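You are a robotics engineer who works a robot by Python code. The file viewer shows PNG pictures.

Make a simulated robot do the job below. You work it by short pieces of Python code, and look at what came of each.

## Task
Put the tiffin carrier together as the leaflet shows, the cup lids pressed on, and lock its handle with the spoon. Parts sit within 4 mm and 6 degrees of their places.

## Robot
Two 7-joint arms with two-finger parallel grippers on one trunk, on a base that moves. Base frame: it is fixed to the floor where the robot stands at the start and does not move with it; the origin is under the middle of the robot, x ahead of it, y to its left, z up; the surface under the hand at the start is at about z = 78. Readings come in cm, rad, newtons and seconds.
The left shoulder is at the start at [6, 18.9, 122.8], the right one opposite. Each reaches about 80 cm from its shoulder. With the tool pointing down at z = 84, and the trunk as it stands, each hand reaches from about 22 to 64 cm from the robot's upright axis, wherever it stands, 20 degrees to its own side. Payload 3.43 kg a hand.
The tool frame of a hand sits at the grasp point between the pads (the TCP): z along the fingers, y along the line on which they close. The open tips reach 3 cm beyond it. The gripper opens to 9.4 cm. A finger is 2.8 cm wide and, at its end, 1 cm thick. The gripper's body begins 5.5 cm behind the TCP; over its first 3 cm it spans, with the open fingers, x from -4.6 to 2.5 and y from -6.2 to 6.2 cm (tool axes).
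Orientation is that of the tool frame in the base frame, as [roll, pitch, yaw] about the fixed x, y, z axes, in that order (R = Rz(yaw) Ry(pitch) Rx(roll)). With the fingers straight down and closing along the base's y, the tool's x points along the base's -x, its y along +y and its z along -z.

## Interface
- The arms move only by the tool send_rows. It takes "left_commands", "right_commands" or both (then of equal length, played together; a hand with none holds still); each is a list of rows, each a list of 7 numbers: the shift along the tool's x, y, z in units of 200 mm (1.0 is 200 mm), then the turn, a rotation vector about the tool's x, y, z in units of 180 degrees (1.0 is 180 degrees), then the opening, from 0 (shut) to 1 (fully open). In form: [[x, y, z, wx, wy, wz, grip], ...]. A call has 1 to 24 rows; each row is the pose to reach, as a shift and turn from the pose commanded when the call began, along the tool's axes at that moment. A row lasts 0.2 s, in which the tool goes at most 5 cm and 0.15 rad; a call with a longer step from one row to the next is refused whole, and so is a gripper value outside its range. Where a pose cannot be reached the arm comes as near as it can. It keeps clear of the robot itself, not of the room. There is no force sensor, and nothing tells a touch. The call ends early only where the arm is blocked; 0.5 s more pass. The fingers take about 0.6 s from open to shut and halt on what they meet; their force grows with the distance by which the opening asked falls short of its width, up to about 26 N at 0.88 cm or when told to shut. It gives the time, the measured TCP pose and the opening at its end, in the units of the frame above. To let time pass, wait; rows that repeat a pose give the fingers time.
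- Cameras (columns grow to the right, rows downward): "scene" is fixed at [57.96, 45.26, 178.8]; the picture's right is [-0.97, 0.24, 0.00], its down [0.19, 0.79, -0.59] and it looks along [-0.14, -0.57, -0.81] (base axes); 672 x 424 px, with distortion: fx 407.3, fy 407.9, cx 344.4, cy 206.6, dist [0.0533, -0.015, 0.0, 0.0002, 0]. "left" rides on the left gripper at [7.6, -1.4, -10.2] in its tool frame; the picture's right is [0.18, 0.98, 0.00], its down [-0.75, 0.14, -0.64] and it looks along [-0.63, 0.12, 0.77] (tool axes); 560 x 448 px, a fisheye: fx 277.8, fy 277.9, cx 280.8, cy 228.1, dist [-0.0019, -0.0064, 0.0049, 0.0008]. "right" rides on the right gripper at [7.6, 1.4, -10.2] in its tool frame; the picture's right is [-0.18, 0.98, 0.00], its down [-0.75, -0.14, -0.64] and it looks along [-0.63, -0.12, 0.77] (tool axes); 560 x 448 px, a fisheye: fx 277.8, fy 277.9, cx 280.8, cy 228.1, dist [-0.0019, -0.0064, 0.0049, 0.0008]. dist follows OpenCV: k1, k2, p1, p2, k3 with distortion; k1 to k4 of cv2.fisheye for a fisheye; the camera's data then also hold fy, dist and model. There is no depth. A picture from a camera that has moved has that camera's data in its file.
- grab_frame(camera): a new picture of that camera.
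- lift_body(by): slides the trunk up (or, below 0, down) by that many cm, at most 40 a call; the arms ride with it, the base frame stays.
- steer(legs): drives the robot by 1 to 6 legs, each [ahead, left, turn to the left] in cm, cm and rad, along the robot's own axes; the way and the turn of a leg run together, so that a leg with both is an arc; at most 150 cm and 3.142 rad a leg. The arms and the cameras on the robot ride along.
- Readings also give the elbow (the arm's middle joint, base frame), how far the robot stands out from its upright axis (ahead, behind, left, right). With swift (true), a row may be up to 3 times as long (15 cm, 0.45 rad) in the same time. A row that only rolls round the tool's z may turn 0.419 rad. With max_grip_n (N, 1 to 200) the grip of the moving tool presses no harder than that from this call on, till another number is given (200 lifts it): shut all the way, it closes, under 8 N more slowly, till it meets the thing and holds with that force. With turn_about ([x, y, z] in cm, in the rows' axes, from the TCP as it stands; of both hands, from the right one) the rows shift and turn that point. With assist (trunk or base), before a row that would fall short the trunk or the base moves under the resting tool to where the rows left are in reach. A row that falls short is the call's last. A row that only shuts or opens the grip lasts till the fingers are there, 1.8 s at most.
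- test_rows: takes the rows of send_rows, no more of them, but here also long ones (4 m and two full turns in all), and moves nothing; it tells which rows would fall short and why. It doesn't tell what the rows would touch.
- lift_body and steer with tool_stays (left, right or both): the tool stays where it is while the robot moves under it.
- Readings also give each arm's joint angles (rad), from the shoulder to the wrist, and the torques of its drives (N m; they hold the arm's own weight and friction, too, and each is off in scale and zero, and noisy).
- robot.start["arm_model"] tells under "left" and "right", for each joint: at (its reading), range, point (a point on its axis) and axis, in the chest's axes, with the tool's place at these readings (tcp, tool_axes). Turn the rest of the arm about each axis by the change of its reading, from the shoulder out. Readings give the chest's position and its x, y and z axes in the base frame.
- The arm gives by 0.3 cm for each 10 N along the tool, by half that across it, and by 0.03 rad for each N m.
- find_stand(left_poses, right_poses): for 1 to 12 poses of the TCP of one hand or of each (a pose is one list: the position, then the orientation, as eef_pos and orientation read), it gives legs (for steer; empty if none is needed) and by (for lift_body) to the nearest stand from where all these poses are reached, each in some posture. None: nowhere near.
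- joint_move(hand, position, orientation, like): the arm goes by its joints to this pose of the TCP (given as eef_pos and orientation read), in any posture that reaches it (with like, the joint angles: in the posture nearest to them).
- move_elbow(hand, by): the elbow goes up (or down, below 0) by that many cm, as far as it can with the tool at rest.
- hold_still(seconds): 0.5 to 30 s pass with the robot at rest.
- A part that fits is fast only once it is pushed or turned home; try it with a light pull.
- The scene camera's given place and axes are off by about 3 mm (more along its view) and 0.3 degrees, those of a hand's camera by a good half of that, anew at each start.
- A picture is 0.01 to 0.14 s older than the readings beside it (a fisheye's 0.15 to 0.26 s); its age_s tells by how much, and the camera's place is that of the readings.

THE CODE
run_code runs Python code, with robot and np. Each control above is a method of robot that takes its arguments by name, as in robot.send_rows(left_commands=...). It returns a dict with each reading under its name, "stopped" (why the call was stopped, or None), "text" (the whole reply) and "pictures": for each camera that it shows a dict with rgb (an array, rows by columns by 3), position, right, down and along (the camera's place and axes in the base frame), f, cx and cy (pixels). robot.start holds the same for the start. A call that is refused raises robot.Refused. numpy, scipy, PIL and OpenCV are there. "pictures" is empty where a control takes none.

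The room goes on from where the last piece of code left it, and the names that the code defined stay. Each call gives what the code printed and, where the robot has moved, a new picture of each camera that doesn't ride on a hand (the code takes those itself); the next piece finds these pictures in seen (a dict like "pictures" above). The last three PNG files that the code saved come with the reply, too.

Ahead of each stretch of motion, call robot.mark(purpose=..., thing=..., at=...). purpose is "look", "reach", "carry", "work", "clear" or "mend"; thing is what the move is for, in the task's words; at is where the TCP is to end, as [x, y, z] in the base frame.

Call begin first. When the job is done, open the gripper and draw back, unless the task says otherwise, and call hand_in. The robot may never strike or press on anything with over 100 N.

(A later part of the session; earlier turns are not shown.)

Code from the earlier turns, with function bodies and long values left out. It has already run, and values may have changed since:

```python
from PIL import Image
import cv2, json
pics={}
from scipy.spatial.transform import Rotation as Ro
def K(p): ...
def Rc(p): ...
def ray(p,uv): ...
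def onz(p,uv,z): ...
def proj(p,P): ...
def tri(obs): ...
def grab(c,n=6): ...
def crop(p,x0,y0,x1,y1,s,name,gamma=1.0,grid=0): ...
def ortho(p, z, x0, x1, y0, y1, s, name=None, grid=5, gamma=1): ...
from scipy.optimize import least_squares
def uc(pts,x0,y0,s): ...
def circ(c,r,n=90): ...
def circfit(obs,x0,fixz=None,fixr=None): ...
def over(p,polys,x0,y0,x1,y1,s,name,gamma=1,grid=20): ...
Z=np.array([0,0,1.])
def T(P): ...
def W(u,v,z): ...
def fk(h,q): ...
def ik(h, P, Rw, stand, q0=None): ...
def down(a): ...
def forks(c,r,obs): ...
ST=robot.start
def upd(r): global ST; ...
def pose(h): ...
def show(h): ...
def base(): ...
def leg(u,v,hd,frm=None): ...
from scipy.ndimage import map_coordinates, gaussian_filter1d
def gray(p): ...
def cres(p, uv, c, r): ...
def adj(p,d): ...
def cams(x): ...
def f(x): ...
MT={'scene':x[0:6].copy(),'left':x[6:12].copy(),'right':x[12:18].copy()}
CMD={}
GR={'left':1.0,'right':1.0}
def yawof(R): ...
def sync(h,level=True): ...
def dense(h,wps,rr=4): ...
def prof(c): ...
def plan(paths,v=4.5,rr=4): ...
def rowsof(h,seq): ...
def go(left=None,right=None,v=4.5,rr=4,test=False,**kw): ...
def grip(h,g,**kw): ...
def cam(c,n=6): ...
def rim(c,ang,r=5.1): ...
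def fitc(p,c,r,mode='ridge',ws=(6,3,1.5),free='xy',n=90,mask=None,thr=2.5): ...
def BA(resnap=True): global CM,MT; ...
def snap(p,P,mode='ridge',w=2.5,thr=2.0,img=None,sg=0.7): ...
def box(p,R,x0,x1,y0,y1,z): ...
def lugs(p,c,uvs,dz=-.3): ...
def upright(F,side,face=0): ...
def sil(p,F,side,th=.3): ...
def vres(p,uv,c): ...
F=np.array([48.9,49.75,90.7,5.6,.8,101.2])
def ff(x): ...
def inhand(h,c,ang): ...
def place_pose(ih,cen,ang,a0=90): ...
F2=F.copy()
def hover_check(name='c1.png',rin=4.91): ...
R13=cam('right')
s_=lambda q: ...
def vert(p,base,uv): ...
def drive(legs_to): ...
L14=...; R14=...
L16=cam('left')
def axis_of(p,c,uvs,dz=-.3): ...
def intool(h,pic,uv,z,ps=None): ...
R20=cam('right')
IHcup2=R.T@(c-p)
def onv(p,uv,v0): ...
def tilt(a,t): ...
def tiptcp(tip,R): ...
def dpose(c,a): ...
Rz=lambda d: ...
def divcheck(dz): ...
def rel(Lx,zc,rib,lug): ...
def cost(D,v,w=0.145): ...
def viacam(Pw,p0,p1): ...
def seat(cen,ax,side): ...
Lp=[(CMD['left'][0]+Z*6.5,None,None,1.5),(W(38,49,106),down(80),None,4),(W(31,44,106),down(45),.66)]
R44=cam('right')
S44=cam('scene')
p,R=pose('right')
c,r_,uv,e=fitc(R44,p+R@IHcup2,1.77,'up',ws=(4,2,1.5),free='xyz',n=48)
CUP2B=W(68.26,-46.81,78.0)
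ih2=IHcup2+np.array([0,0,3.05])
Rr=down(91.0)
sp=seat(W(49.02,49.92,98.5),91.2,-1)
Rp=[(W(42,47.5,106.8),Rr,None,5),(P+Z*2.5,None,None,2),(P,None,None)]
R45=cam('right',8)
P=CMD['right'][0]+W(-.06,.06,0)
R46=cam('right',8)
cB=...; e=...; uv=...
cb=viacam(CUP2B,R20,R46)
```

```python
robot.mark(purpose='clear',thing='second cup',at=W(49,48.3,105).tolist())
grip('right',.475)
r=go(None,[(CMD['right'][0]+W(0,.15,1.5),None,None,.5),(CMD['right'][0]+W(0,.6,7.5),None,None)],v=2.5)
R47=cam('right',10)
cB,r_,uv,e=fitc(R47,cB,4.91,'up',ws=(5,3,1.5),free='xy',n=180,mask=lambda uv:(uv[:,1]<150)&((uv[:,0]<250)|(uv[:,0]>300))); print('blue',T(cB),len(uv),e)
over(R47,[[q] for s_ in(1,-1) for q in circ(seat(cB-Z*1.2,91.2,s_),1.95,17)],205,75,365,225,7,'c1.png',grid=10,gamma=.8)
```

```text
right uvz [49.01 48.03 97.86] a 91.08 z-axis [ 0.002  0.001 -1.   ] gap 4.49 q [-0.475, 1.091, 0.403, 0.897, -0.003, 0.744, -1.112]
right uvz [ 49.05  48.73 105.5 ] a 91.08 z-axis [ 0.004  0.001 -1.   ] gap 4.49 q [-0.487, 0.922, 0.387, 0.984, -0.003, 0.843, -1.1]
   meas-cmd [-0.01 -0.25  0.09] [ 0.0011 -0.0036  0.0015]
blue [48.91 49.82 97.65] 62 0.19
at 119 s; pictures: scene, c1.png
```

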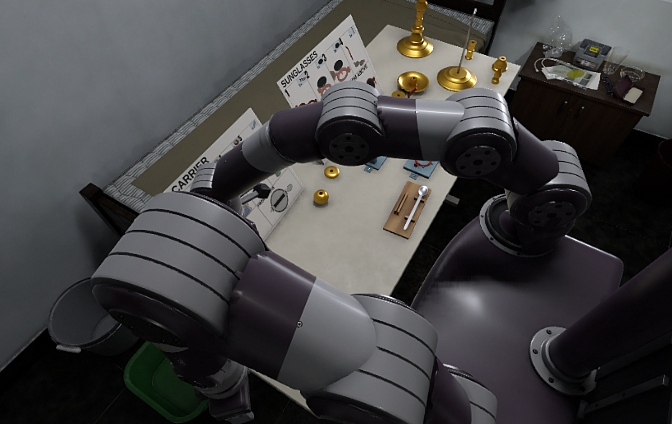

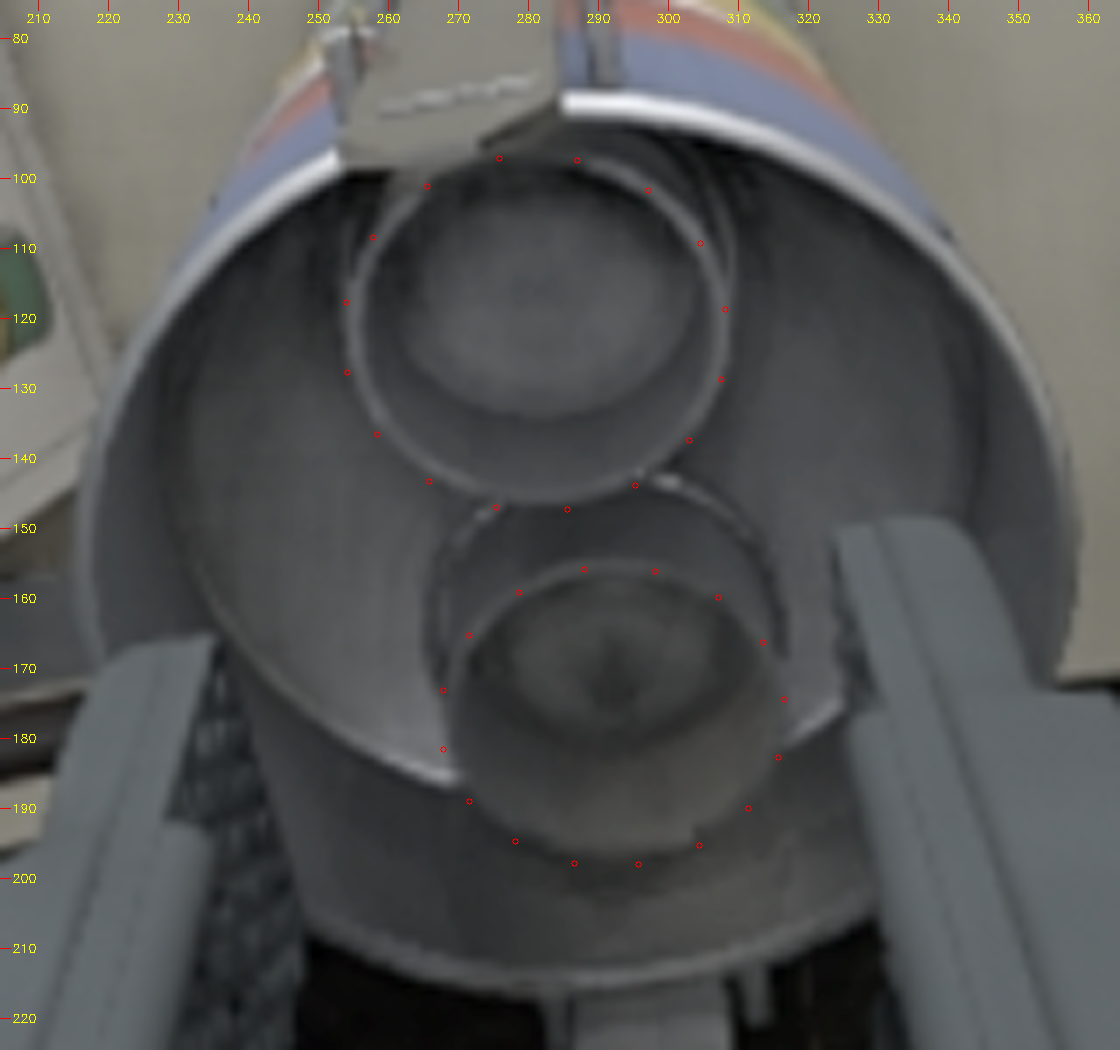

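```python
st=(7,-27,0,130.8)
print([ik(h,W(*p),down(a),st) for h,p,a in [('left',(55.6,-23.3,81.3),0),('left',(55.6,-23.3,100),0),('right',(30.7,-54.4,81.3),0),('right',(30.7,-54.4,88),0)]])
def ypr(R): return Ro.from_matrix(R).as_euler('xyz').tolist()
print(robot.find_stand(left_poses=[W(55.6,-23.3,81.3).tolist()+ypr(down(0))],right_poses=[W(30.7,-54.4,81.3).tolist()+ypr(down(0))])['text'][:400])
Rp=[(W(40,44,108),down(75),None,5),(W(28,19.5,108),down(10),.66)]
go(None,Rp,test=True)
robot.mark(purpose='reach',thing='cup lids',at=W(30.7,-54.4,81.3).tolist())
r=go(None,Rp)
drive([(-3,14,0),(7,-27,0)])
R48=cam('right');L48=cam('left');S48=cam('scene')
crop(R48,0,0,560,330,2,'c1.png',grid=40);crop(L48,0,0,560,330,2,'c2.png',grid=40)
over(S48,[upright(F,-1),upright(F,1)],200,230,300,335,9,'c3.png')
```

```text
[(array([-0.34,  1.48,  0.4 ,  0.79,  0.  ,  0.48,  0.34]), 0.0), (array([-0.34,  0.99,  0.19,  1.46,  0.  ,  0.51,  0.34]), 0.0), (array([ 0.44,  1.19,  0.76,  1.64,  0.  , -0.44, -0.45]), 0.0), (array([ 0.44,  0.93,  0.79,  1.85,  0.  , -0.43, -0.45]), 0.0)]
legs: [[22.5, -67.5, 0.0]]
by: 0.0
12 every row is in reach
right uvz [ 27.94  19.13 107.92] a 9.6 z-axis [-0.001  0.002 -1.   ] gap 6.18 q [0.216, 0.056, 0.841, 2.007, 0.012, 0.239, -0.398]
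   meas-cmd [-0.06 -0.37 -0.08] [ 0.0024  0.0014 -0.007 ]
base [  7.21 -26.69] -0.16 chest [  7.32 -26.62 130.88]
left uvz [ 41.08  -1.13 105.83] a 45.29 z-axis [ 0.    -0.003 -1.   ] gap 6.24 q [0.244, 0.531, 0.283, 2.217, 0.0, 0.11, 0.548]
right uvz [ 37.78 -51.17 108.04] a 9.37 z-axis [-0.001  0.001 -1.   ] gap 6.18 q [0.218, 0.054, 0.841, 2.007, 0.012, 0.239, -0.398]
at 127 s; pictures: scene, c1.png, c2.png, c3.png
```

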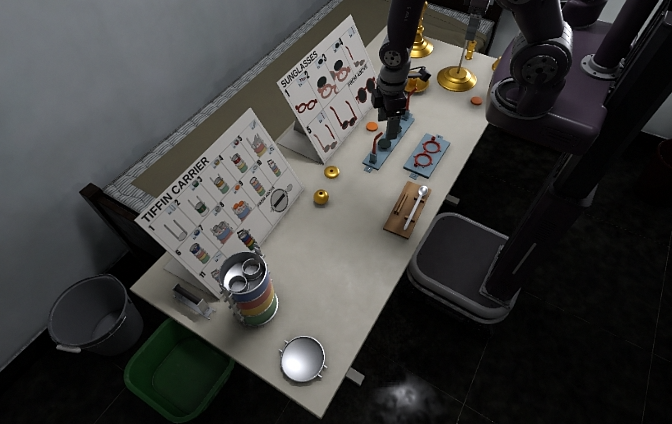

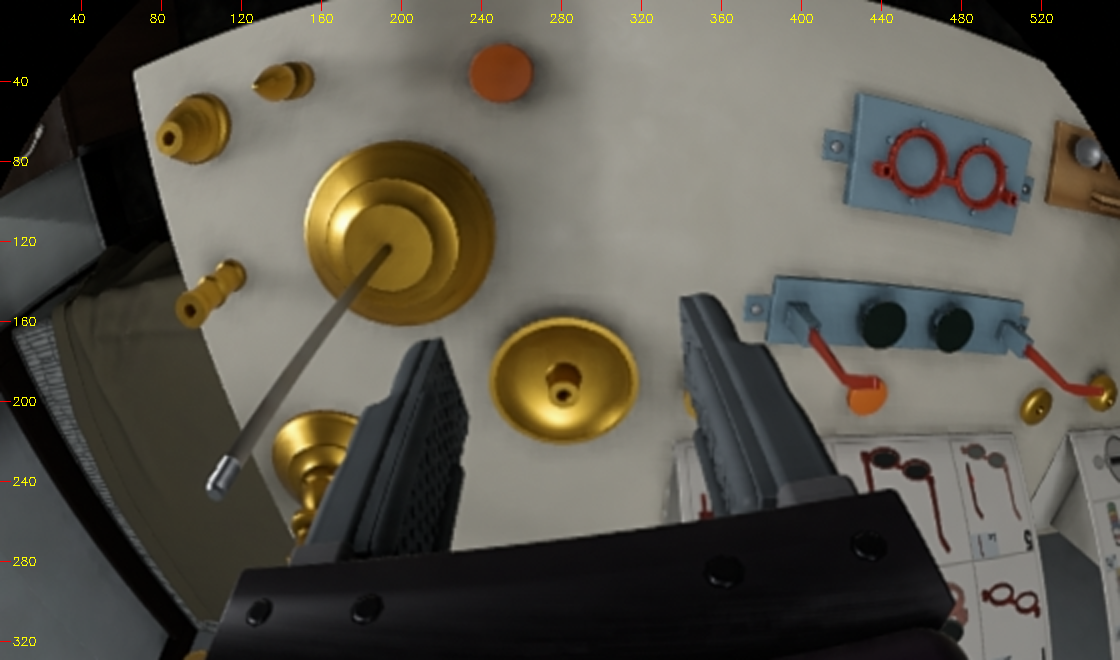

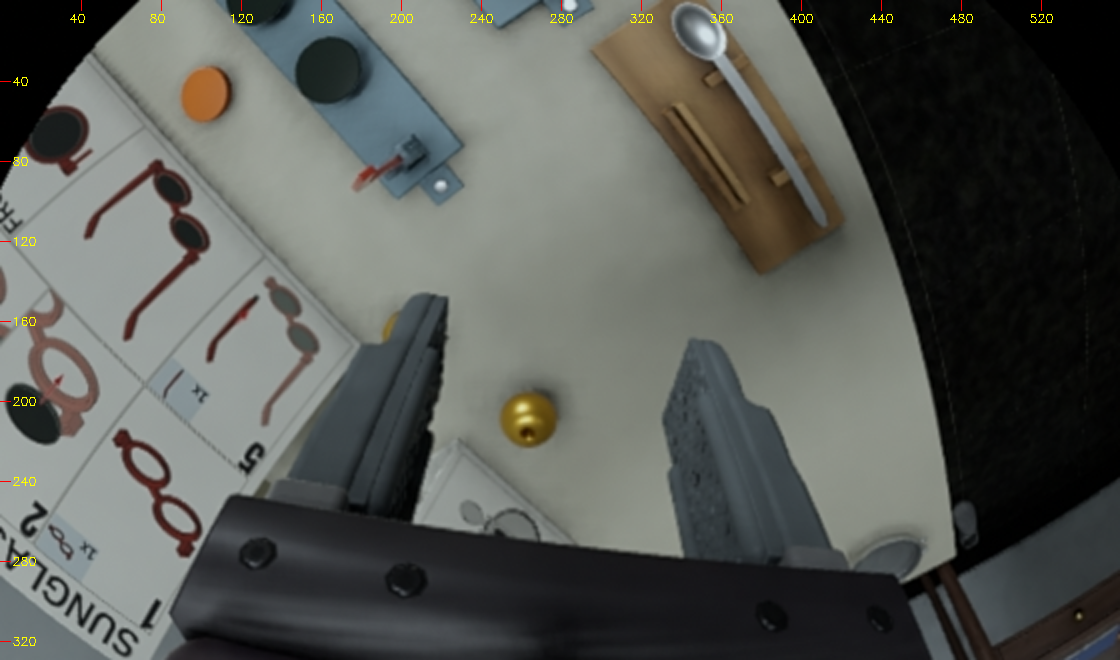

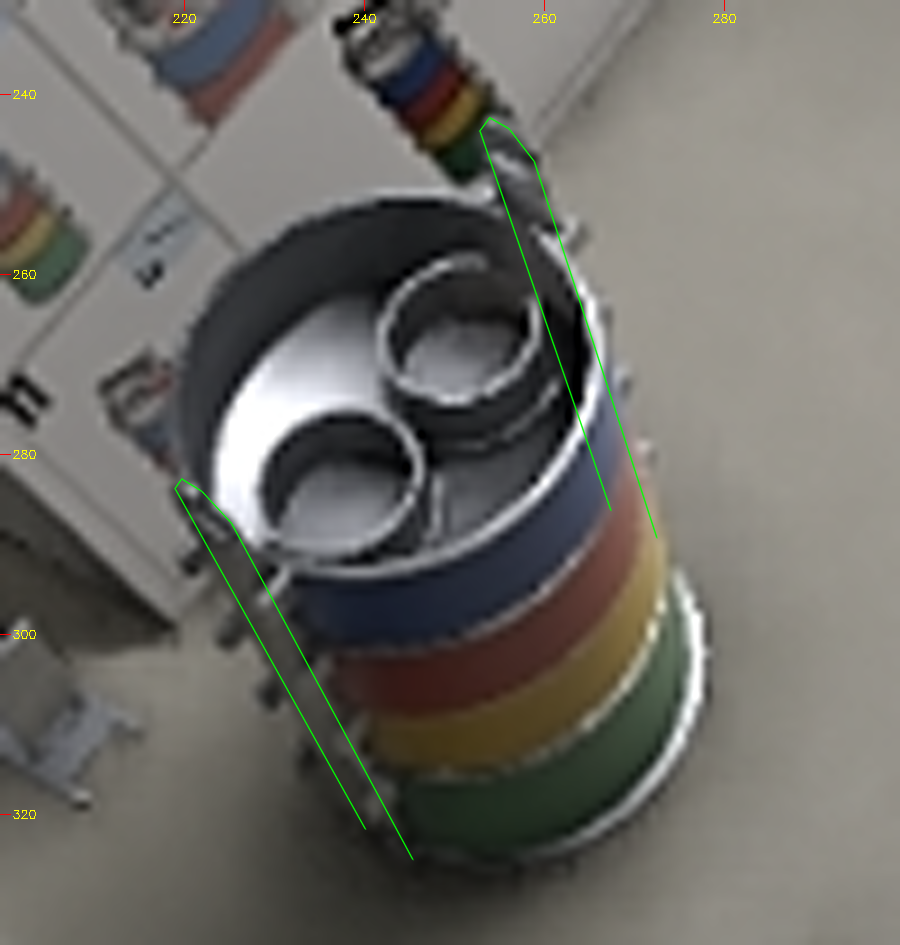

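```python
def orange(p):
    a=p['rgb'].astype(float); return (a[...,0]-a[...,2])/(a.sum(2)+30)*300
def ocont(p,P,rad=3.2):
    q=proj(p,[P])[0]; R_=np.linalg.norm(proj(p,circ(P,rad,12))-q,axis=1).max(); o=orange(p); out=[]
    o0=map_coordinates(o,[[q[1]],[q[0]]],order=1)[0]
    for a in np.linspace(0,2*np.pi,60,endpoint=False):
        s=np.arange(0,R_,.1); x=q[0]+s*np.cos(a); y=q[1]+s*np.sin(a)
        if x.min()<1 or y.min()<1 or x.max()>o.shape[1]-2: continue
        v=map_coordinates(o,[y,x],order=1); bg=v[-10:].mean()
        if bg>o0*.4: continue
        i=np.argmax(v<(o0*.85+bg)/2); out.append((x[i],y[i]))
    return np.array(out)
def hullres(p,uv,c,r,z0,z1):
    pts=np.vstack([proj(p,circ([c[0],c[1],z0],r,72)),proj(p,circ([c[0],c[1],z1],r,72))]).astype(np.float32)
    H=cv2.convexHull(pts); return np.array([cv2.pointPolygonTest(H,(float(a),float(b)),True) for a,b in uv])
LID={}
for nm,P,vs in [('A',W(56.3,-23.3,78.8),[L48,R14,L14,R13,S48]),('B',W(30.3,-55.3,78.8),[R48,R13,S48,R14])]:
    ob=[(v,ocont(v,P)) for v in vs]
    s=least_squares(lambda x:np.concatenate([hullres(v,uv,x[:2],x[2],78.0,x[3]) for v,uv in ob]),[P[0],P[1],2.2,79],diff_step=1e-3,loss='cauchy',f_scale=.5)
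    LID[nm]=np.r_[s.x[:2],s.x[3]]; print(nm,T(LID[nm]),s.x[2].round(2),np.median(np.abs(s.fun)).round(2))
sync('left',False);sync('right',False)
Ra=down(0);PA=LID['A']+Ra[:,0]*.7;PB=LID['B']-Ra[:,0]*.7;PA[2]=PB[2]=86
Lp=[(W(52,-19,102),down(10),None,7),(PA+Z*5,Ra,None,3),(PA,None,None)]
Rp=[(W(32,-53.5,97),Ra,None,5),(PB,None,None)]
go(Lp,Rp,test=True)
```

```text
A [ 56.52 -23.39  78.98] 2.02 0.28
B [ 30.16 -55.17  79.3 ] 2.07 0.24
10 every row is in reach
at 127 s; pictures: scene
```

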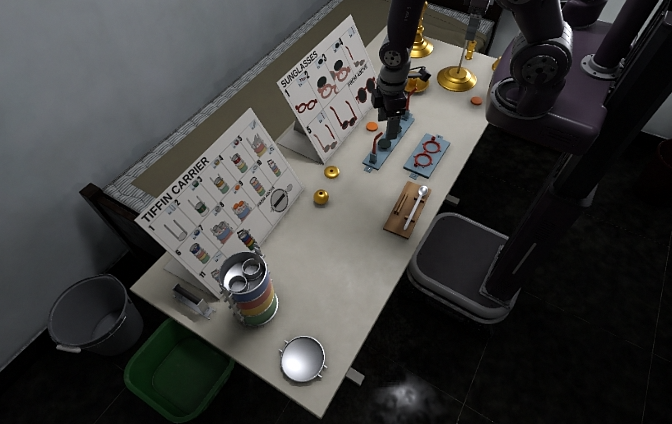

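```python
r=go(Lp,Rp)
R49=cam('right');L49=cam('left')
for nm,pic,h,oth in [('A',L49,'left',[L48,L14]),('B',R49,'right',[R48,R13])]:
    P=LID[nm]; ob=[(v,ocont(v,P)) for v in [pic]]
    s=least_squares(lambda x:np.concatenate([hullres(v,uv,x[:2],x[2],78.0,x[3]) for v,uv in ob]),[P[0],P[1],2.1,79],diff_step=1e-3,loss='cauchy',f_scale=.5)
    print(nm,T(np.r_[s.x[:2],s.x[3]]),s.x[2].round(2),np.median(np.abs(s.fun)).round(2))
a=crop(L49,230,110,340,220,7,'c1.png',grid=10);b=crop(R49,230,90,340,200,7,'c1.png',grid=10)
Image.fromarray(np.hstack([a,b])).save('c1.png')
crop(L16,60,195,120,260,12,'c2.png',gamma=.7)
```

```text
left uvz [ 55.74 -23.49  86.07] a -0.2 z-axis [-0.003  0.002 -1.   ] gap 6.24 q [-0.342, 1.417, 0.096, 1.248, 0.0, 0.382, 0.344]
   meas-cmd [-0.09 -0.11  0.07] [ 0.0016  0.003  -0.0035]
right uvz [ 31.1  -55.27  85.92] a 0.32 z-axis [-0.004 -0.003 -1.   ] gap 6.18 q [0.476, 0.752, 1.18, 1.497, 0.01, -0.288, -0.494]
   meas-cmd [ 0.24 -0.1  -0.08] [-0.0026  0.004   0.0055]
A [ 56.6  -23.22  78.62] 2.15 0.11
B [ 30.54 -55.23  78.5 ] 2.19 0.09
at 130 s; pictures: scene, c1.png, c2.png
```

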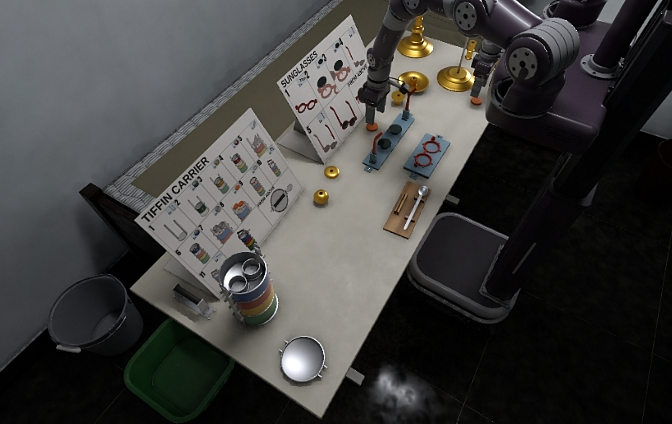

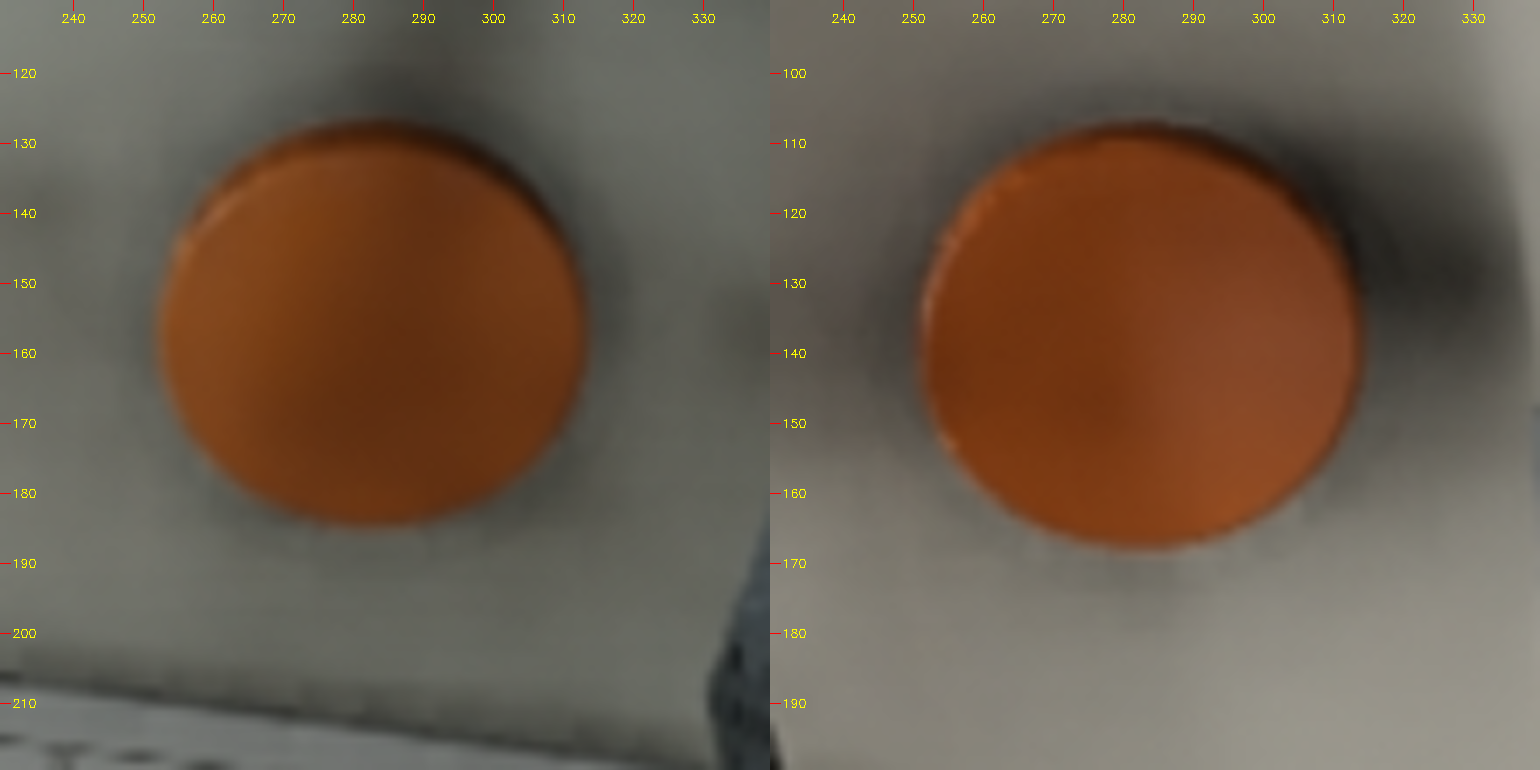

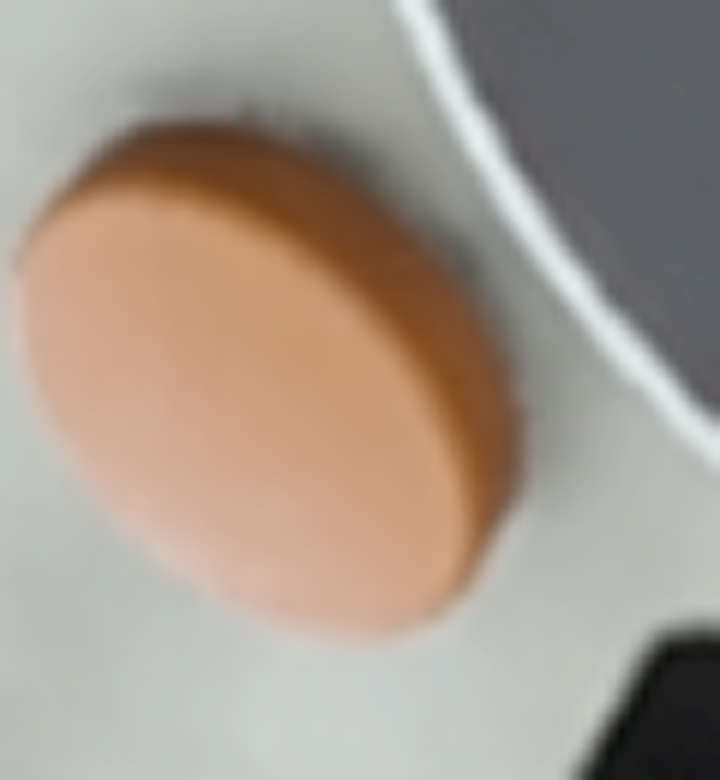

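```python
for nm,vs in [('A',[L49,L48,L14,R14,R13,cam('scene')]),('B',[R49,R48,L16,R13,cam('scene')])]:
    P=LID[nm].copy(); P[2]=78.8; ob=[(v,ocont(v,P,3.0)) for v in vs]
    s=least_squares(lambda x:np.concatenate([hullres(v,uv,x[:2],x[2],x[4],x[3]) for v,uv in ob]),[P[0],P[1],2.15,79,78.2],diff_step=1e-3,loss='cauchy',f_scale=.5)
    print(nm,T(np.r_[s.x[:2],s.x[3]]),s.x[2:].round(2),np.median(np.abs(s.fun)).round(2))
top=uc([(130,183),(20,300),(60,440),(200,580),(370,640),(460,590),(470,480),(400,350),(280,235)],60,195,12)
for z in (78.7,79.0,79.3):
    x,e=circfit([(L16,top)],list(LID['B'])+[2.15],fixz=z); 
    bot=uc([(200,120),(330,165),(450,260),(515,390),(520,470)],60,195,12)
    s=least_squares(lambda q:cres(L16,bot,np.r_[x[:2],q[0]],x[3]),[78.]); print(z,T(x[:3]),x[3],e,s.x.round(2))
```

```text
A [ 56.41 -23.29  79.01] [ 2.09 79.01 78.41] 0.29
B [ 30.21 -55.16  79.27] [ 2.09 79.27 78.7 ] 0.27
78.7 [ 30.   -55.96  78.7 ] 2.1 0.2 [77.9]
79.0 [ 30.04 -55.53  79.  ] 2.06 0.2 [78.22]
79.3 [ 30.09 -55.1   79.3 ] 2.01 0.2 [78.53]
at 130 s; pictures: none, as the robot has not moved
```

```python
paths={}
for nm,pic,h,xo,yo in [('A',L49,'left',-.7,.11),('B',R49,'right',.7,-.0)]:
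    P=LID[nm]; uv=ocont(pic,np.r_[P[:2],79.])
    s=least_squares(lambda x:hullres(pic,uv,x[:2],x[2],78.4,79.15),[P[0],P[1],2.1],diff_step=1e-3,loss='cauchy',f_scale=.5)
    c=np.r_[s.x[:2],79.15]; LID[nm]=c; p,R=pose(h); off=R.T@(c-p); print(nm,T(c),s.x[2].round(2),off.round(2))
    Q=CMD[h][0]+R@np.array([off[0]-xo,off[1]-yo,0]); Q[2]=81.33; paths[h]=[(Q,None,None)]
r=go(paths['left'],paths['right'],v=2)
if not r['stopped']:
    r=upd(robot.send_rows(left_commands=[[0]*6+[0]],right_commands=[[0]*6+[0]],max_grip_n=20)); GR['left']=GR['right']=0; show('left');show('right')
R50=cam('right',8);L50=cam('left',8); ps50={h:pose(h) for h in CMD}
a=crop(L50,220,130,340,240,6,'c1.png',grid=10);b=crop(R50,220,110,340,220,6,'c1.png',grid=10)
Image.fromarray(np.hstack([a,b])).save('c1.png')
```

```text
A [ 56.38 -23.26  79.15] 2.07 [-0.66  0.22  6.92]
B [ 30.31 -55.19  79.15] 2.09 [0.76 0.09 6.77]
left uvz [ 55.67 -23.46  81.23] a -0.2 z-axis [-0.005  0.002 -1.   ] gap 6.24 q [-0.342, 1.588, 0.075, 1.082, 0.0, 0.398, 0.344]
   meas-cmd [-0.11 -0.18 -0.1 ] [ 0.0016  0.005  -0.0035]
right uvz [ 31.01 -55.22  81.15] a 0.32 z-axis [-0.004 -0.003 -1.   ] gap 6.18 q [0.478, 0.953, 1.166, 1.326, 0.009, -0.304, -0.494]
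   meas-cmd [ 0.21 -0.14 -0.18] [-0.0026  0.004   0.0055]
left uvz [ 55.89 -23.31  81.41] a -0.09 z-axis [-0.006  0.006 -1.   ] gap 4.06 q [-0.342, 1.59, 0.072, 1.077, -0.005, 0.408, 0.349]
right uvz [ 30.98 -55.32  81.26] a 0.03 z-axis [-0.001  0.008 -1.   ] gap 4.01 q [0.489, 0.953, 1.166, 1.326, -0.017, -0.3, -0.476]
at 132 s; pictures: scene, c1.png
```

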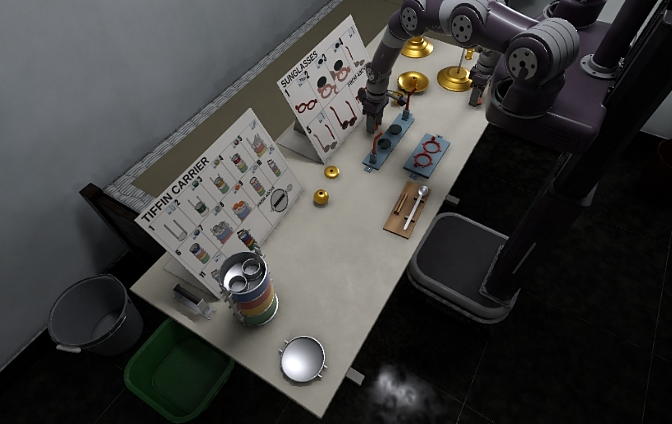

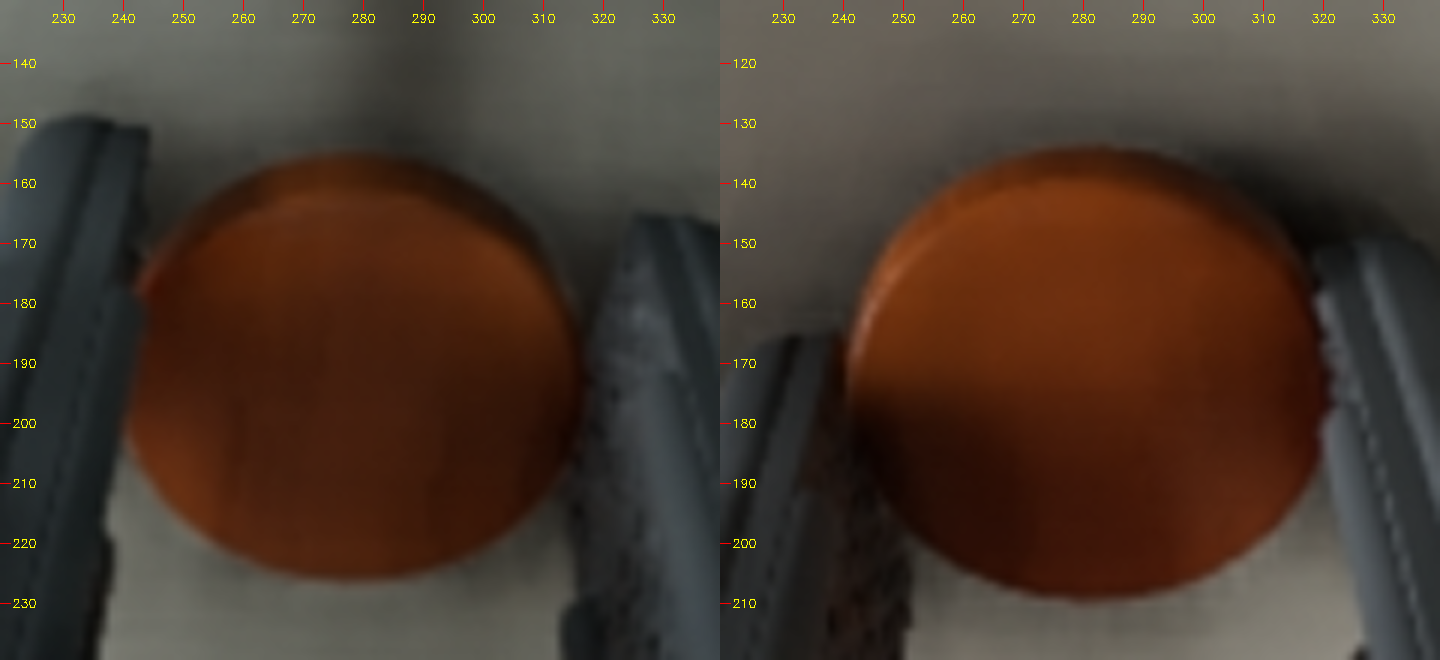

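```python
def lidfit(pic,c0,h=.72):
    uv=ocont(pic,c0,2.75)
    s=least_squares(lambda x:hullres(pic,uv,x[:2],2.08,x[2]-h,x[2]),c0,diff_step=1e-4,loss='cauchy',f_scale=.5,x_scale=.1); return s.x,len(uv),np.median(np.abs(s.fun)).round(2)
LH={}
for nm,pic,h in [('A',L50,'left'),('B',R50,'right')]:
    c,n,e=lidfit(pic,LID[nm]); LH[h]=(c,pic); print(nm,T(c),n,e,(ps50[h][1].T@(c-ps50[h][0])).round(2))
robot.mark(purpose='carry',thing='cup lids',at=W(49,51.5,99).tolist())
pl=T(CMD['left'][0]);pr=T(CMD['right'][0])
Lp=[(W(pl[0]-.5,pl[1],99),down(10),None,6),(W(44,-6,106),down(90),None)]
Rp=[(W(pr[0]+1,pr[1]+1,93),down(5),None,5),(W(42,-42,108),down(90),None)]
go(Lp,Rp,test=True)
```

```text
A [ 56.33 -23.61  79.24] 60 0.26 [-0.45 -0.31  2.17]
B [ 30.3  -55.28  79.03] 60 0.33 [0.68 0.02 2.23]
15 every row is in reach
at 132 s; pictures: scene
```

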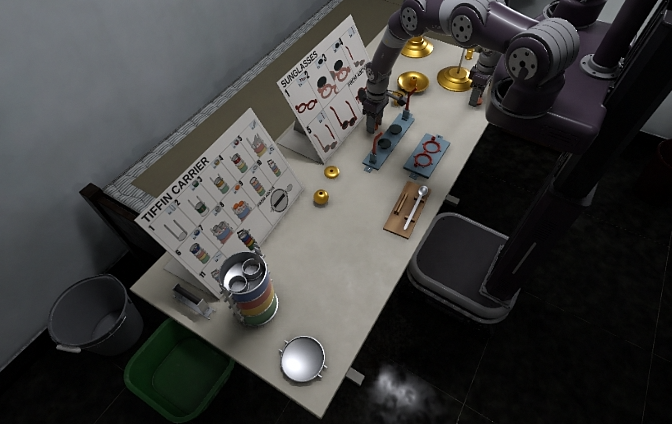

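```python
r=go(Lp,Rp)
if not r['stopped']:
    drive([(-3,14,0),(-3,44,0)])
    R51=cam('right',8);L51=cam('left',8)
    for h,pic in [('left',L51),('right',R51)]:
        c0=viacam(LH[h][0],LH[h][1],pic); c,n,e=lidfit(pic,c0); print(h,T(c0),T(c),n,e); LH[h]=(c,pic)
    a=crop(L51,220,130,340,240,6,'c1.png',grid=10);b=crop(R51,220,110,340,220,6,'c1.png',grid=10)
    Image.fromarray(np.hstack([a,b])).save('c1.png')
```

```text
left uvz [ 43.95  -6.35 106.03] a 89.88 z-axis [ 0.001  0.006 -1.   ] gap 4.06 q [0.061, 0.529, 0.314, 2.114, -0.023, 0.182, 1.534]
   meas-cmd [-0.05 -0.35  0.03] [ 0.006  -0.0006 -0.0021]
right uvz [ 42.19 -42.   107.75] a 90.05 z-axis [-0.004 -0.001 -1.   ] gap 4.01 q [-0.138, 0.182, 0.761, 1.895, -0.005, 0.307, -1.431]
   meas-cmd [ 0.19  0.   -0.25] [-0.001   0.0036  0.0009]
base [-2.44 42.6 ] -0.39 chest [ -2.29  42.78 130.92]
left uvz [ 34.34  63.32 106.13] a 89.59 z-axis [-0.001  0.004 -1.   ] gap 4.06 q [0.063, 0.531, 0.314, 2.114, -0.019, 0.18, 1.531]
right uvz [ 32.39  27.47 107.73] a 89.59 z-axis [-0.003  0.    -1.   ] gap 4.01 q [-0.136, 0.182, 0.761, 1.894, -0.007, 0.307, -1.431]
left [ 34.53  64.06 104.05] [ 34.61  63.59 104.78] 60 0.28
right [ 32.45  26.96 105.49] [ 32.43  26.96 105.48] 60 0.19
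at 140 s; pictures: scene, c1.png
```

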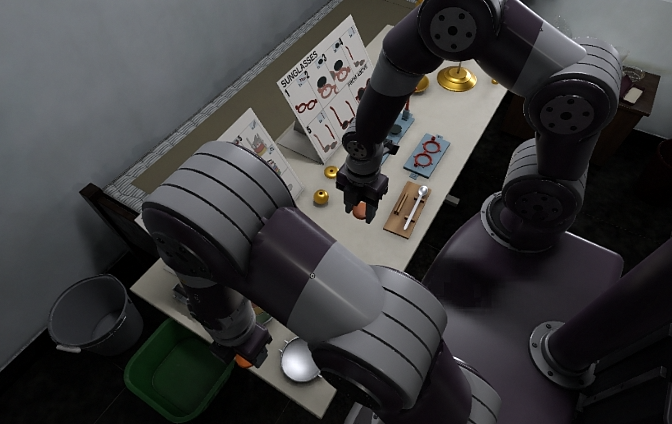

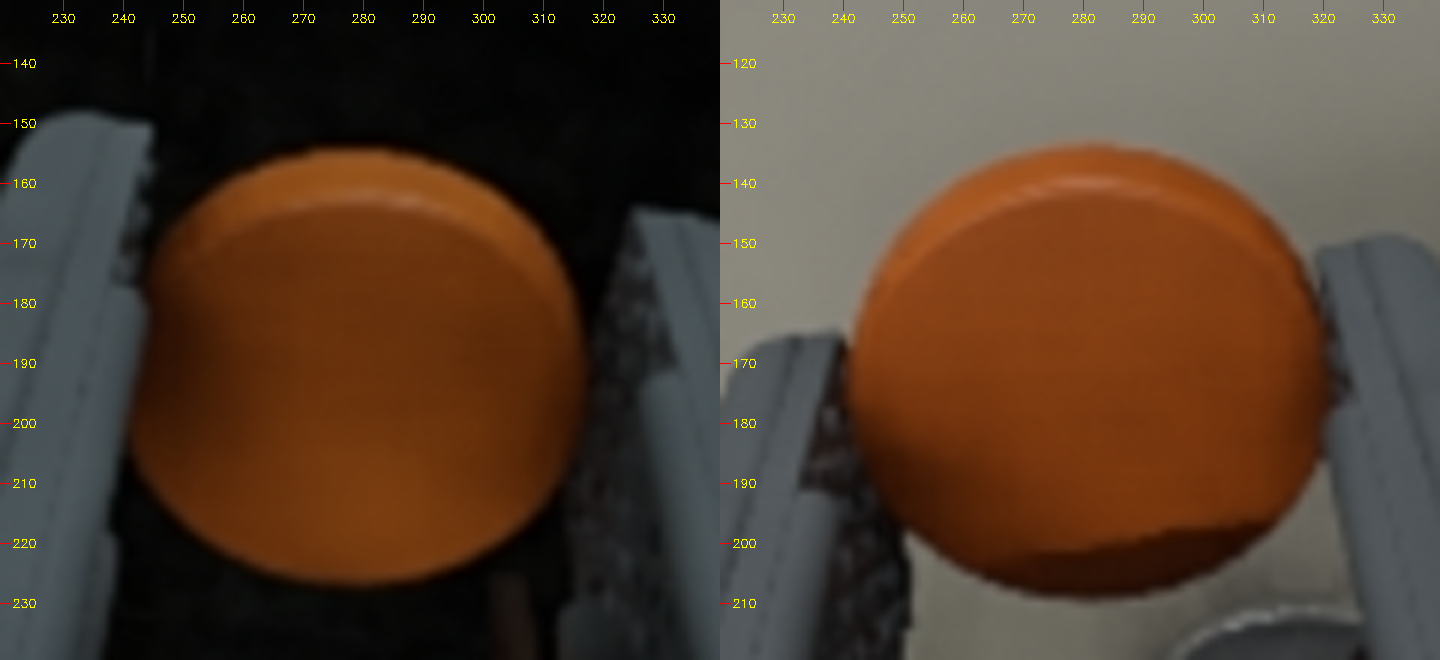

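```python
def mount(h):
    s=1 if h=='left' else -1
    pos=np.array([7.6,-1.4*s,-10.2]); p0=pics[h]; R0=Ro.from_euler('xyz',robot.start[h+'_orientation']).as_matrix()
    Rm=R0.T@Rc(p0); u_,_,vt=np.linalg.svd(Rm); Rm=u_@vt
    d=MT[h]; return pos+Rm@d[:3], Rm@Ro.from_rotvec(d[3:]).as_matrix()
def totool(h,pic,Pw):
    o,Rm=mount(h); return o+Rm@(Rc(pic).T@(Pw-pic['position']))
def fromtool(h,pic,q):
    o,Rm=mount(h); return pic['position']+Rc(pic)@(Rm.T@(np.array(q)-o))
cA,n,e=lidfit(L50,LID['A']); cBl,n,e=lidfit(R50,LID['B'])
print(totool('left',L50,cA).round(2),totool('right',R50,cBl).round(2),totool('right',R51,LH['right'][0]).round(2))
for z in (79.05,79.15,79.25):
    o=L50['position']; q=o+(cA-o)*(z-o[2])/(cA[2]-o[2]); print(z,totool('left',L50,q).round(2))
TL={'left':totool('left',L50,cA),'right':totool('right',R50,cBl)}
Rr=down(91); P=seat(W(49.0,49.9,96.35+1.2+2.6),91.2,1)-Rr@TL['left']; print(T(P))
sync('left',False)
Lp=[(W(41,52.5,106.3),Rr,None,4),(W(*T(P)[:2],105),None,None,2),(P,None,None)]
go(Lp,test=True)
robot.mark(purpose='carry',thing='first cup lid',at=W(*T(P)[:2],99.2).tolist())
r=go(Lp,v=4)
L52=cam('left',10)
cB,r_,uv,e=fitc(L52,W(49.0,49.92,97.65),4.91,'up',ws=(5,3,1.5),free='xy',n=180,mask=lambda uv:(uv[:,1]<150)&((uv[:,0]<270)|(uv[:,0]>325))); print('blue',T(cB),len(uv),e)
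cl=fromtool('left',L52,TL['left']); print('lid top',T(cl))
over(L52,[[q] for s_ in(1,-1) for q in circ(seat(cB-Z*1.3,91.2,s_),1.86,17)]+[[q] for q in circ(cl,2.08,17)],215,50,355,240,6,'c1.png',grid=10,gamma=.8)
```

```text
[-0.7  -0.09  2.2 ] [ 0.51 -0.03  2.25] [0.52 0.   2.26]
79.05 [-0.82 -0.07  2.39]
79.15 [-0.76 -0.08  2.29]
79.25 [-0.69 -0.1   2.19]
[ 48.87  51.52 102.35]
6 every row is in reach
left uvz [ 48.94  51.52 102.55] a 90.74 z-axis [ 0.001  0.004 -1.   ] gap 4.06 q [-0.216, 0.962, 0.14, 1.48, -0.005, 0.559, 1.813]
   meas-cmd [ 0.07 -0.    0.2 ] [ 0.004  -0.0005 -0.0045]
blue [48.96 49.96 97.65] 79 0.34
lid top [ 48.84  52.36 100.32]
at 142 s; pictures: scene, c1.png
```

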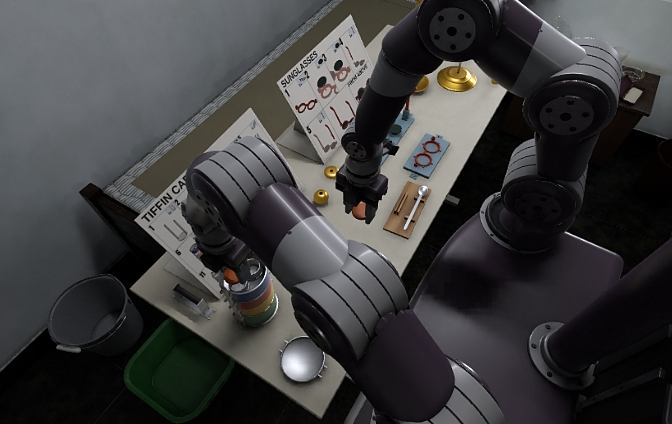

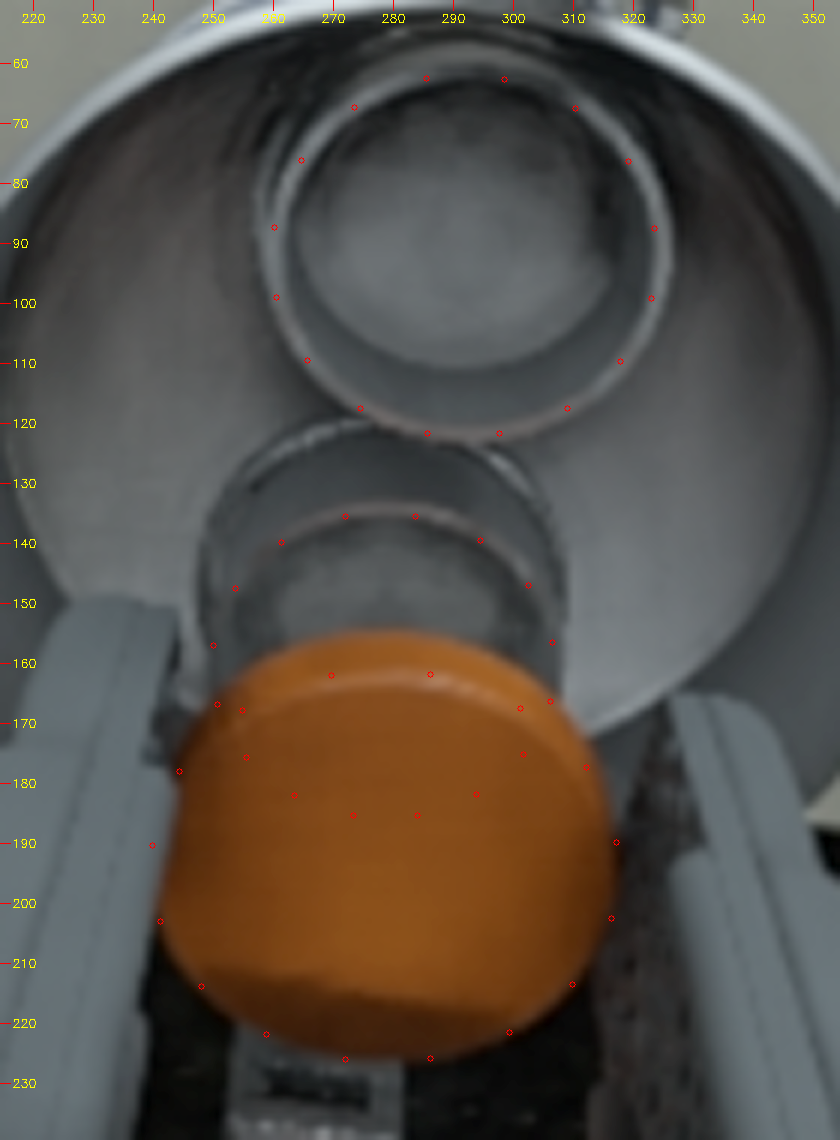

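```python
cr_,r_,uv,e=fitc(L52,seat(cB-Z*1.3,91.2,-1),1.86,'ridge',ws=(2.5,1.5),free='xyz',n=72,thr=1.5); print('right cup',T(cr_),len(uv),e)
c_,r_,uv,e=fitc(L52,seat(cB-Z*1.3,91.2,-1),1.86,'ridge',ws=(2.5,1.5),free='xyr',n=72,thr=1.5); print('right cup',T(c_),r_,len(uv),e)
for z in (96.25,96.35,96.5):
    c0=seat(cB-Z*1.3,91.2,1); c0[2]=z
    cl_,r_,uv,e=fitc(L52,c0,1.87,'ridge',ws=(2.5,1.5),free='xy',n=144,thr=1.0,mask=lambda uv:uv[:,1]<152); print('left cup',T(cl_),len(uv),e)
cB2,r_,uv,e=fitc(L52,cB,4.91,'up',ws=(3,1.5),free='xyz',n=180,mask=lambda uv:(uv[:,1]<150)&((uv[:,0]<270)|(uv[:,0]>325))); print('blue',T(cB2),len(uv),e)
print(T(L52['position']))
```

```text
right cup [48.99 47.57 96.51] 66 0.11
right cup [48.98 47.6  96.35] 1.8781430888091257 66 0.11
left cup [48.89 52.26 96.25] 52 0.06
left cup [48.89 52.22 96.35] 51 0.07
left cup [48.9  52.17 96.5 ] 49 0.09
blue [48.97 49.96 97.84] 77 0.08
[ 50.27  44.31 112.65]
at 142 s; pictures: none, as the robot has not moved
```

```python
dcup=W(48.90,52.16,96.55)-W(48.99,47.565,96.55)
r=go([(CMD['left'][0]+W(.06,-.19,-.8),None,None,.3),(CMD['left'][0]+W(.06,-.19,-2.25),None,None)],v=1)
def lidchk():
    Lx=cam('left',10)
    cr_,r_,uv,e=fitc(Lx,W(48.99,47.57,96.5),1.857,'ridge',ws=(5,2.5,1.5),free='xyz',n=72,thr=1.5); cl=fromtool('left',Lx,TL['left'])
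    print('right cup',T(cr_),len(uv),e,'lid-cup',T(cl-cr_-dcup))
    over(Lx,[[q] for q in circ(cr_,1.86,17)]+[[q] for q in circ(cr_+dcup,1.86,17)]+[[q] for q in circ(cl,2.08,17)],215,60,355,240,6,'c1.png',grid=10,gamma=.8)
    return Lx,cl-cr_-dcup
L53,d=lidchk()
```

```text
left uvz [ 49.04  51.45 100.13] a 90.74 z-axis [-0.002  0.004 -1.   ] gap 4.06 q [-0.216, 1.021, 0.15, 1.438, -0.005, 0.532, 1.813]
   meas-cmd [0.11 0.13 0.03] [ 0.004   0.0017 -0.0045]
right cup [49.24 47.57 96.22] 69 0.17 lid-cup [-0.02  0.13  1.61]
at 143 s; pictures: scene, c1.png
```

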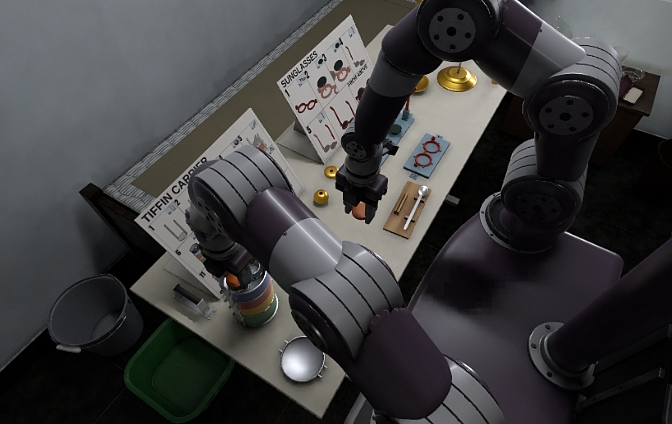

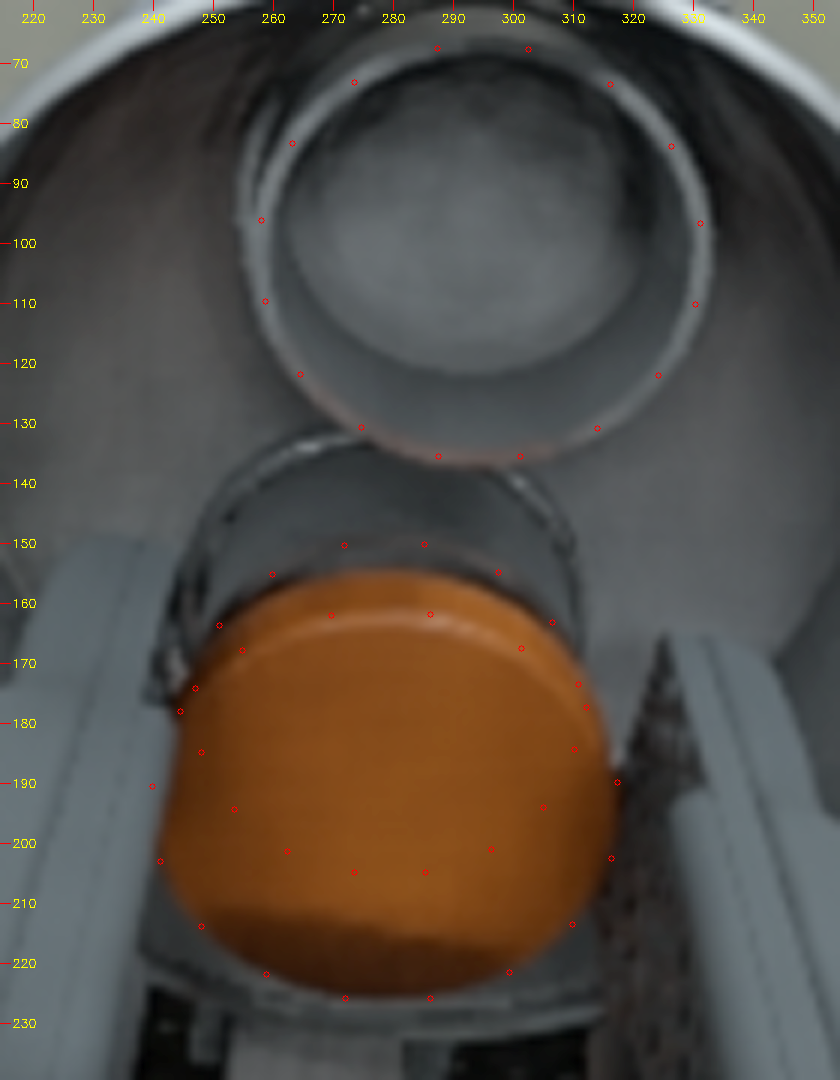

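```python
robot.mark(purpose='work',thing='first cup lid',at=W(49,51.4,99.1).tolist())
P=CMD['left'][0]+W(.02,-.1,0)
r=go([(P-Z*.3,None,None,.1),(P-Z*1.5,None,None)],v=.45)
print(ST['left_joint torques'])
L54,d=lidchk()
```

```text
left uvz [49.24 51.41 99.02] a 90.8 z-axis [ 0.005  0.002 -1.   ] gap 4.08 q [-0.218, 1.052, 0.154, 1.412, -0.007, 0.518, 1.817]
   meas-cmd [0.29 0.18 0.42] [ 0.0021 -0.0046 -0.0035]
[-0.4, -11.42, -6.66, -2.25, 0.03, 0.05, 0.01]
right cup [49.08 47.49 96.37] 69 0.17 lid-cup [0.13 0.04 0.44]
at 144 s; pictures: scene, c1.png
```

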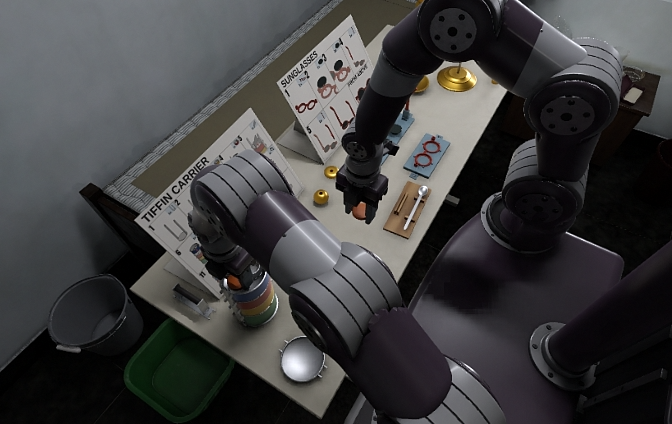

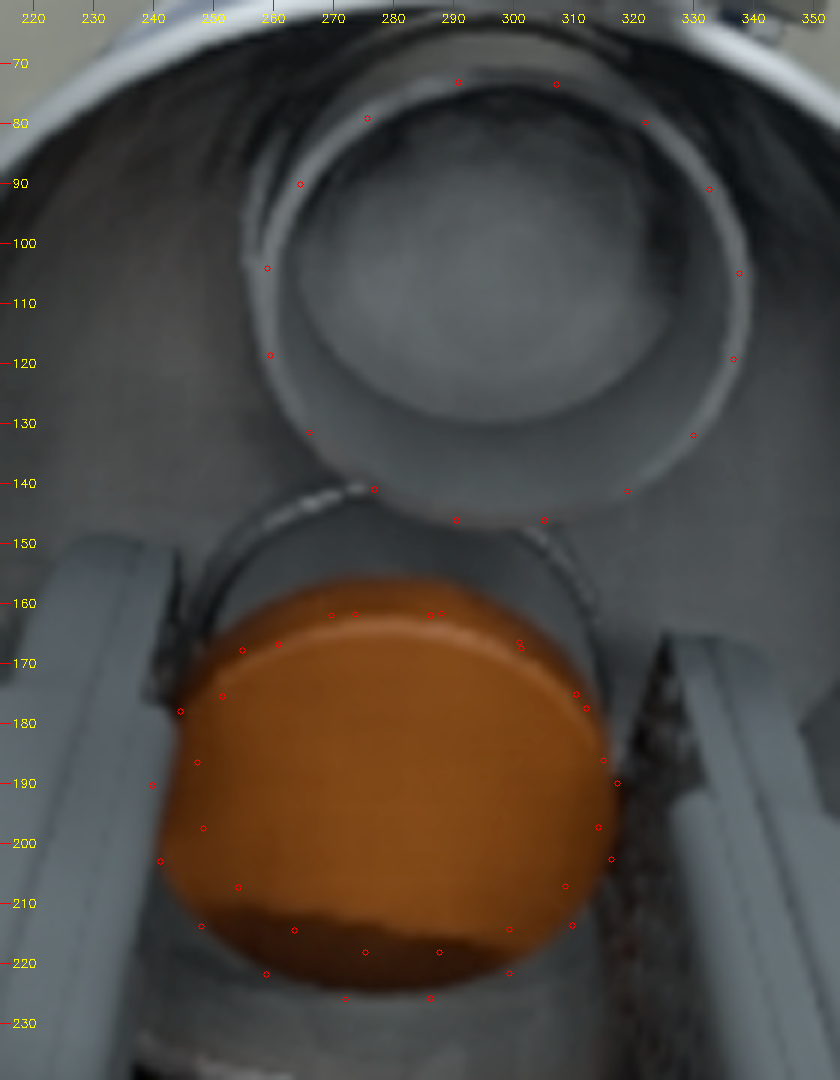

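```python
r=go([(CMD['left'][0]+W(-.15,-.15,-.45),None,None)],v=.25)
print(ST['left_joint torques'])
L55,d=lidchk()
ims=[crop(q,230,130,330,235,5,'c2.png',grid=10,gamma=.7) for q in (L53,L54,L55)]
Image.fromarray(np.hstack(ims)).save('c2.png')
```

```text
left uvz [49.09 51.4  98.9 ] a 90.79 z-axis [ 0.011  0.006 -1.   ] gap 4.07 q [-0.222, 1.056, 0.154, 1.41, -0.019, 0.515, 1.833]
   meas-cmd [0.29 0.32 0.75] [ 0.0062 -0.0105 -0.0036]
[-1.28, -8.58, -3.39, -0.57, 0.31, -0.01, 0.0]
right cup [49.08 47.43 96.39] 68 0.2 lid-cup [0.08 0.01 0.33]
at 145 s; pictures: scene, c1.png, c2.png
```

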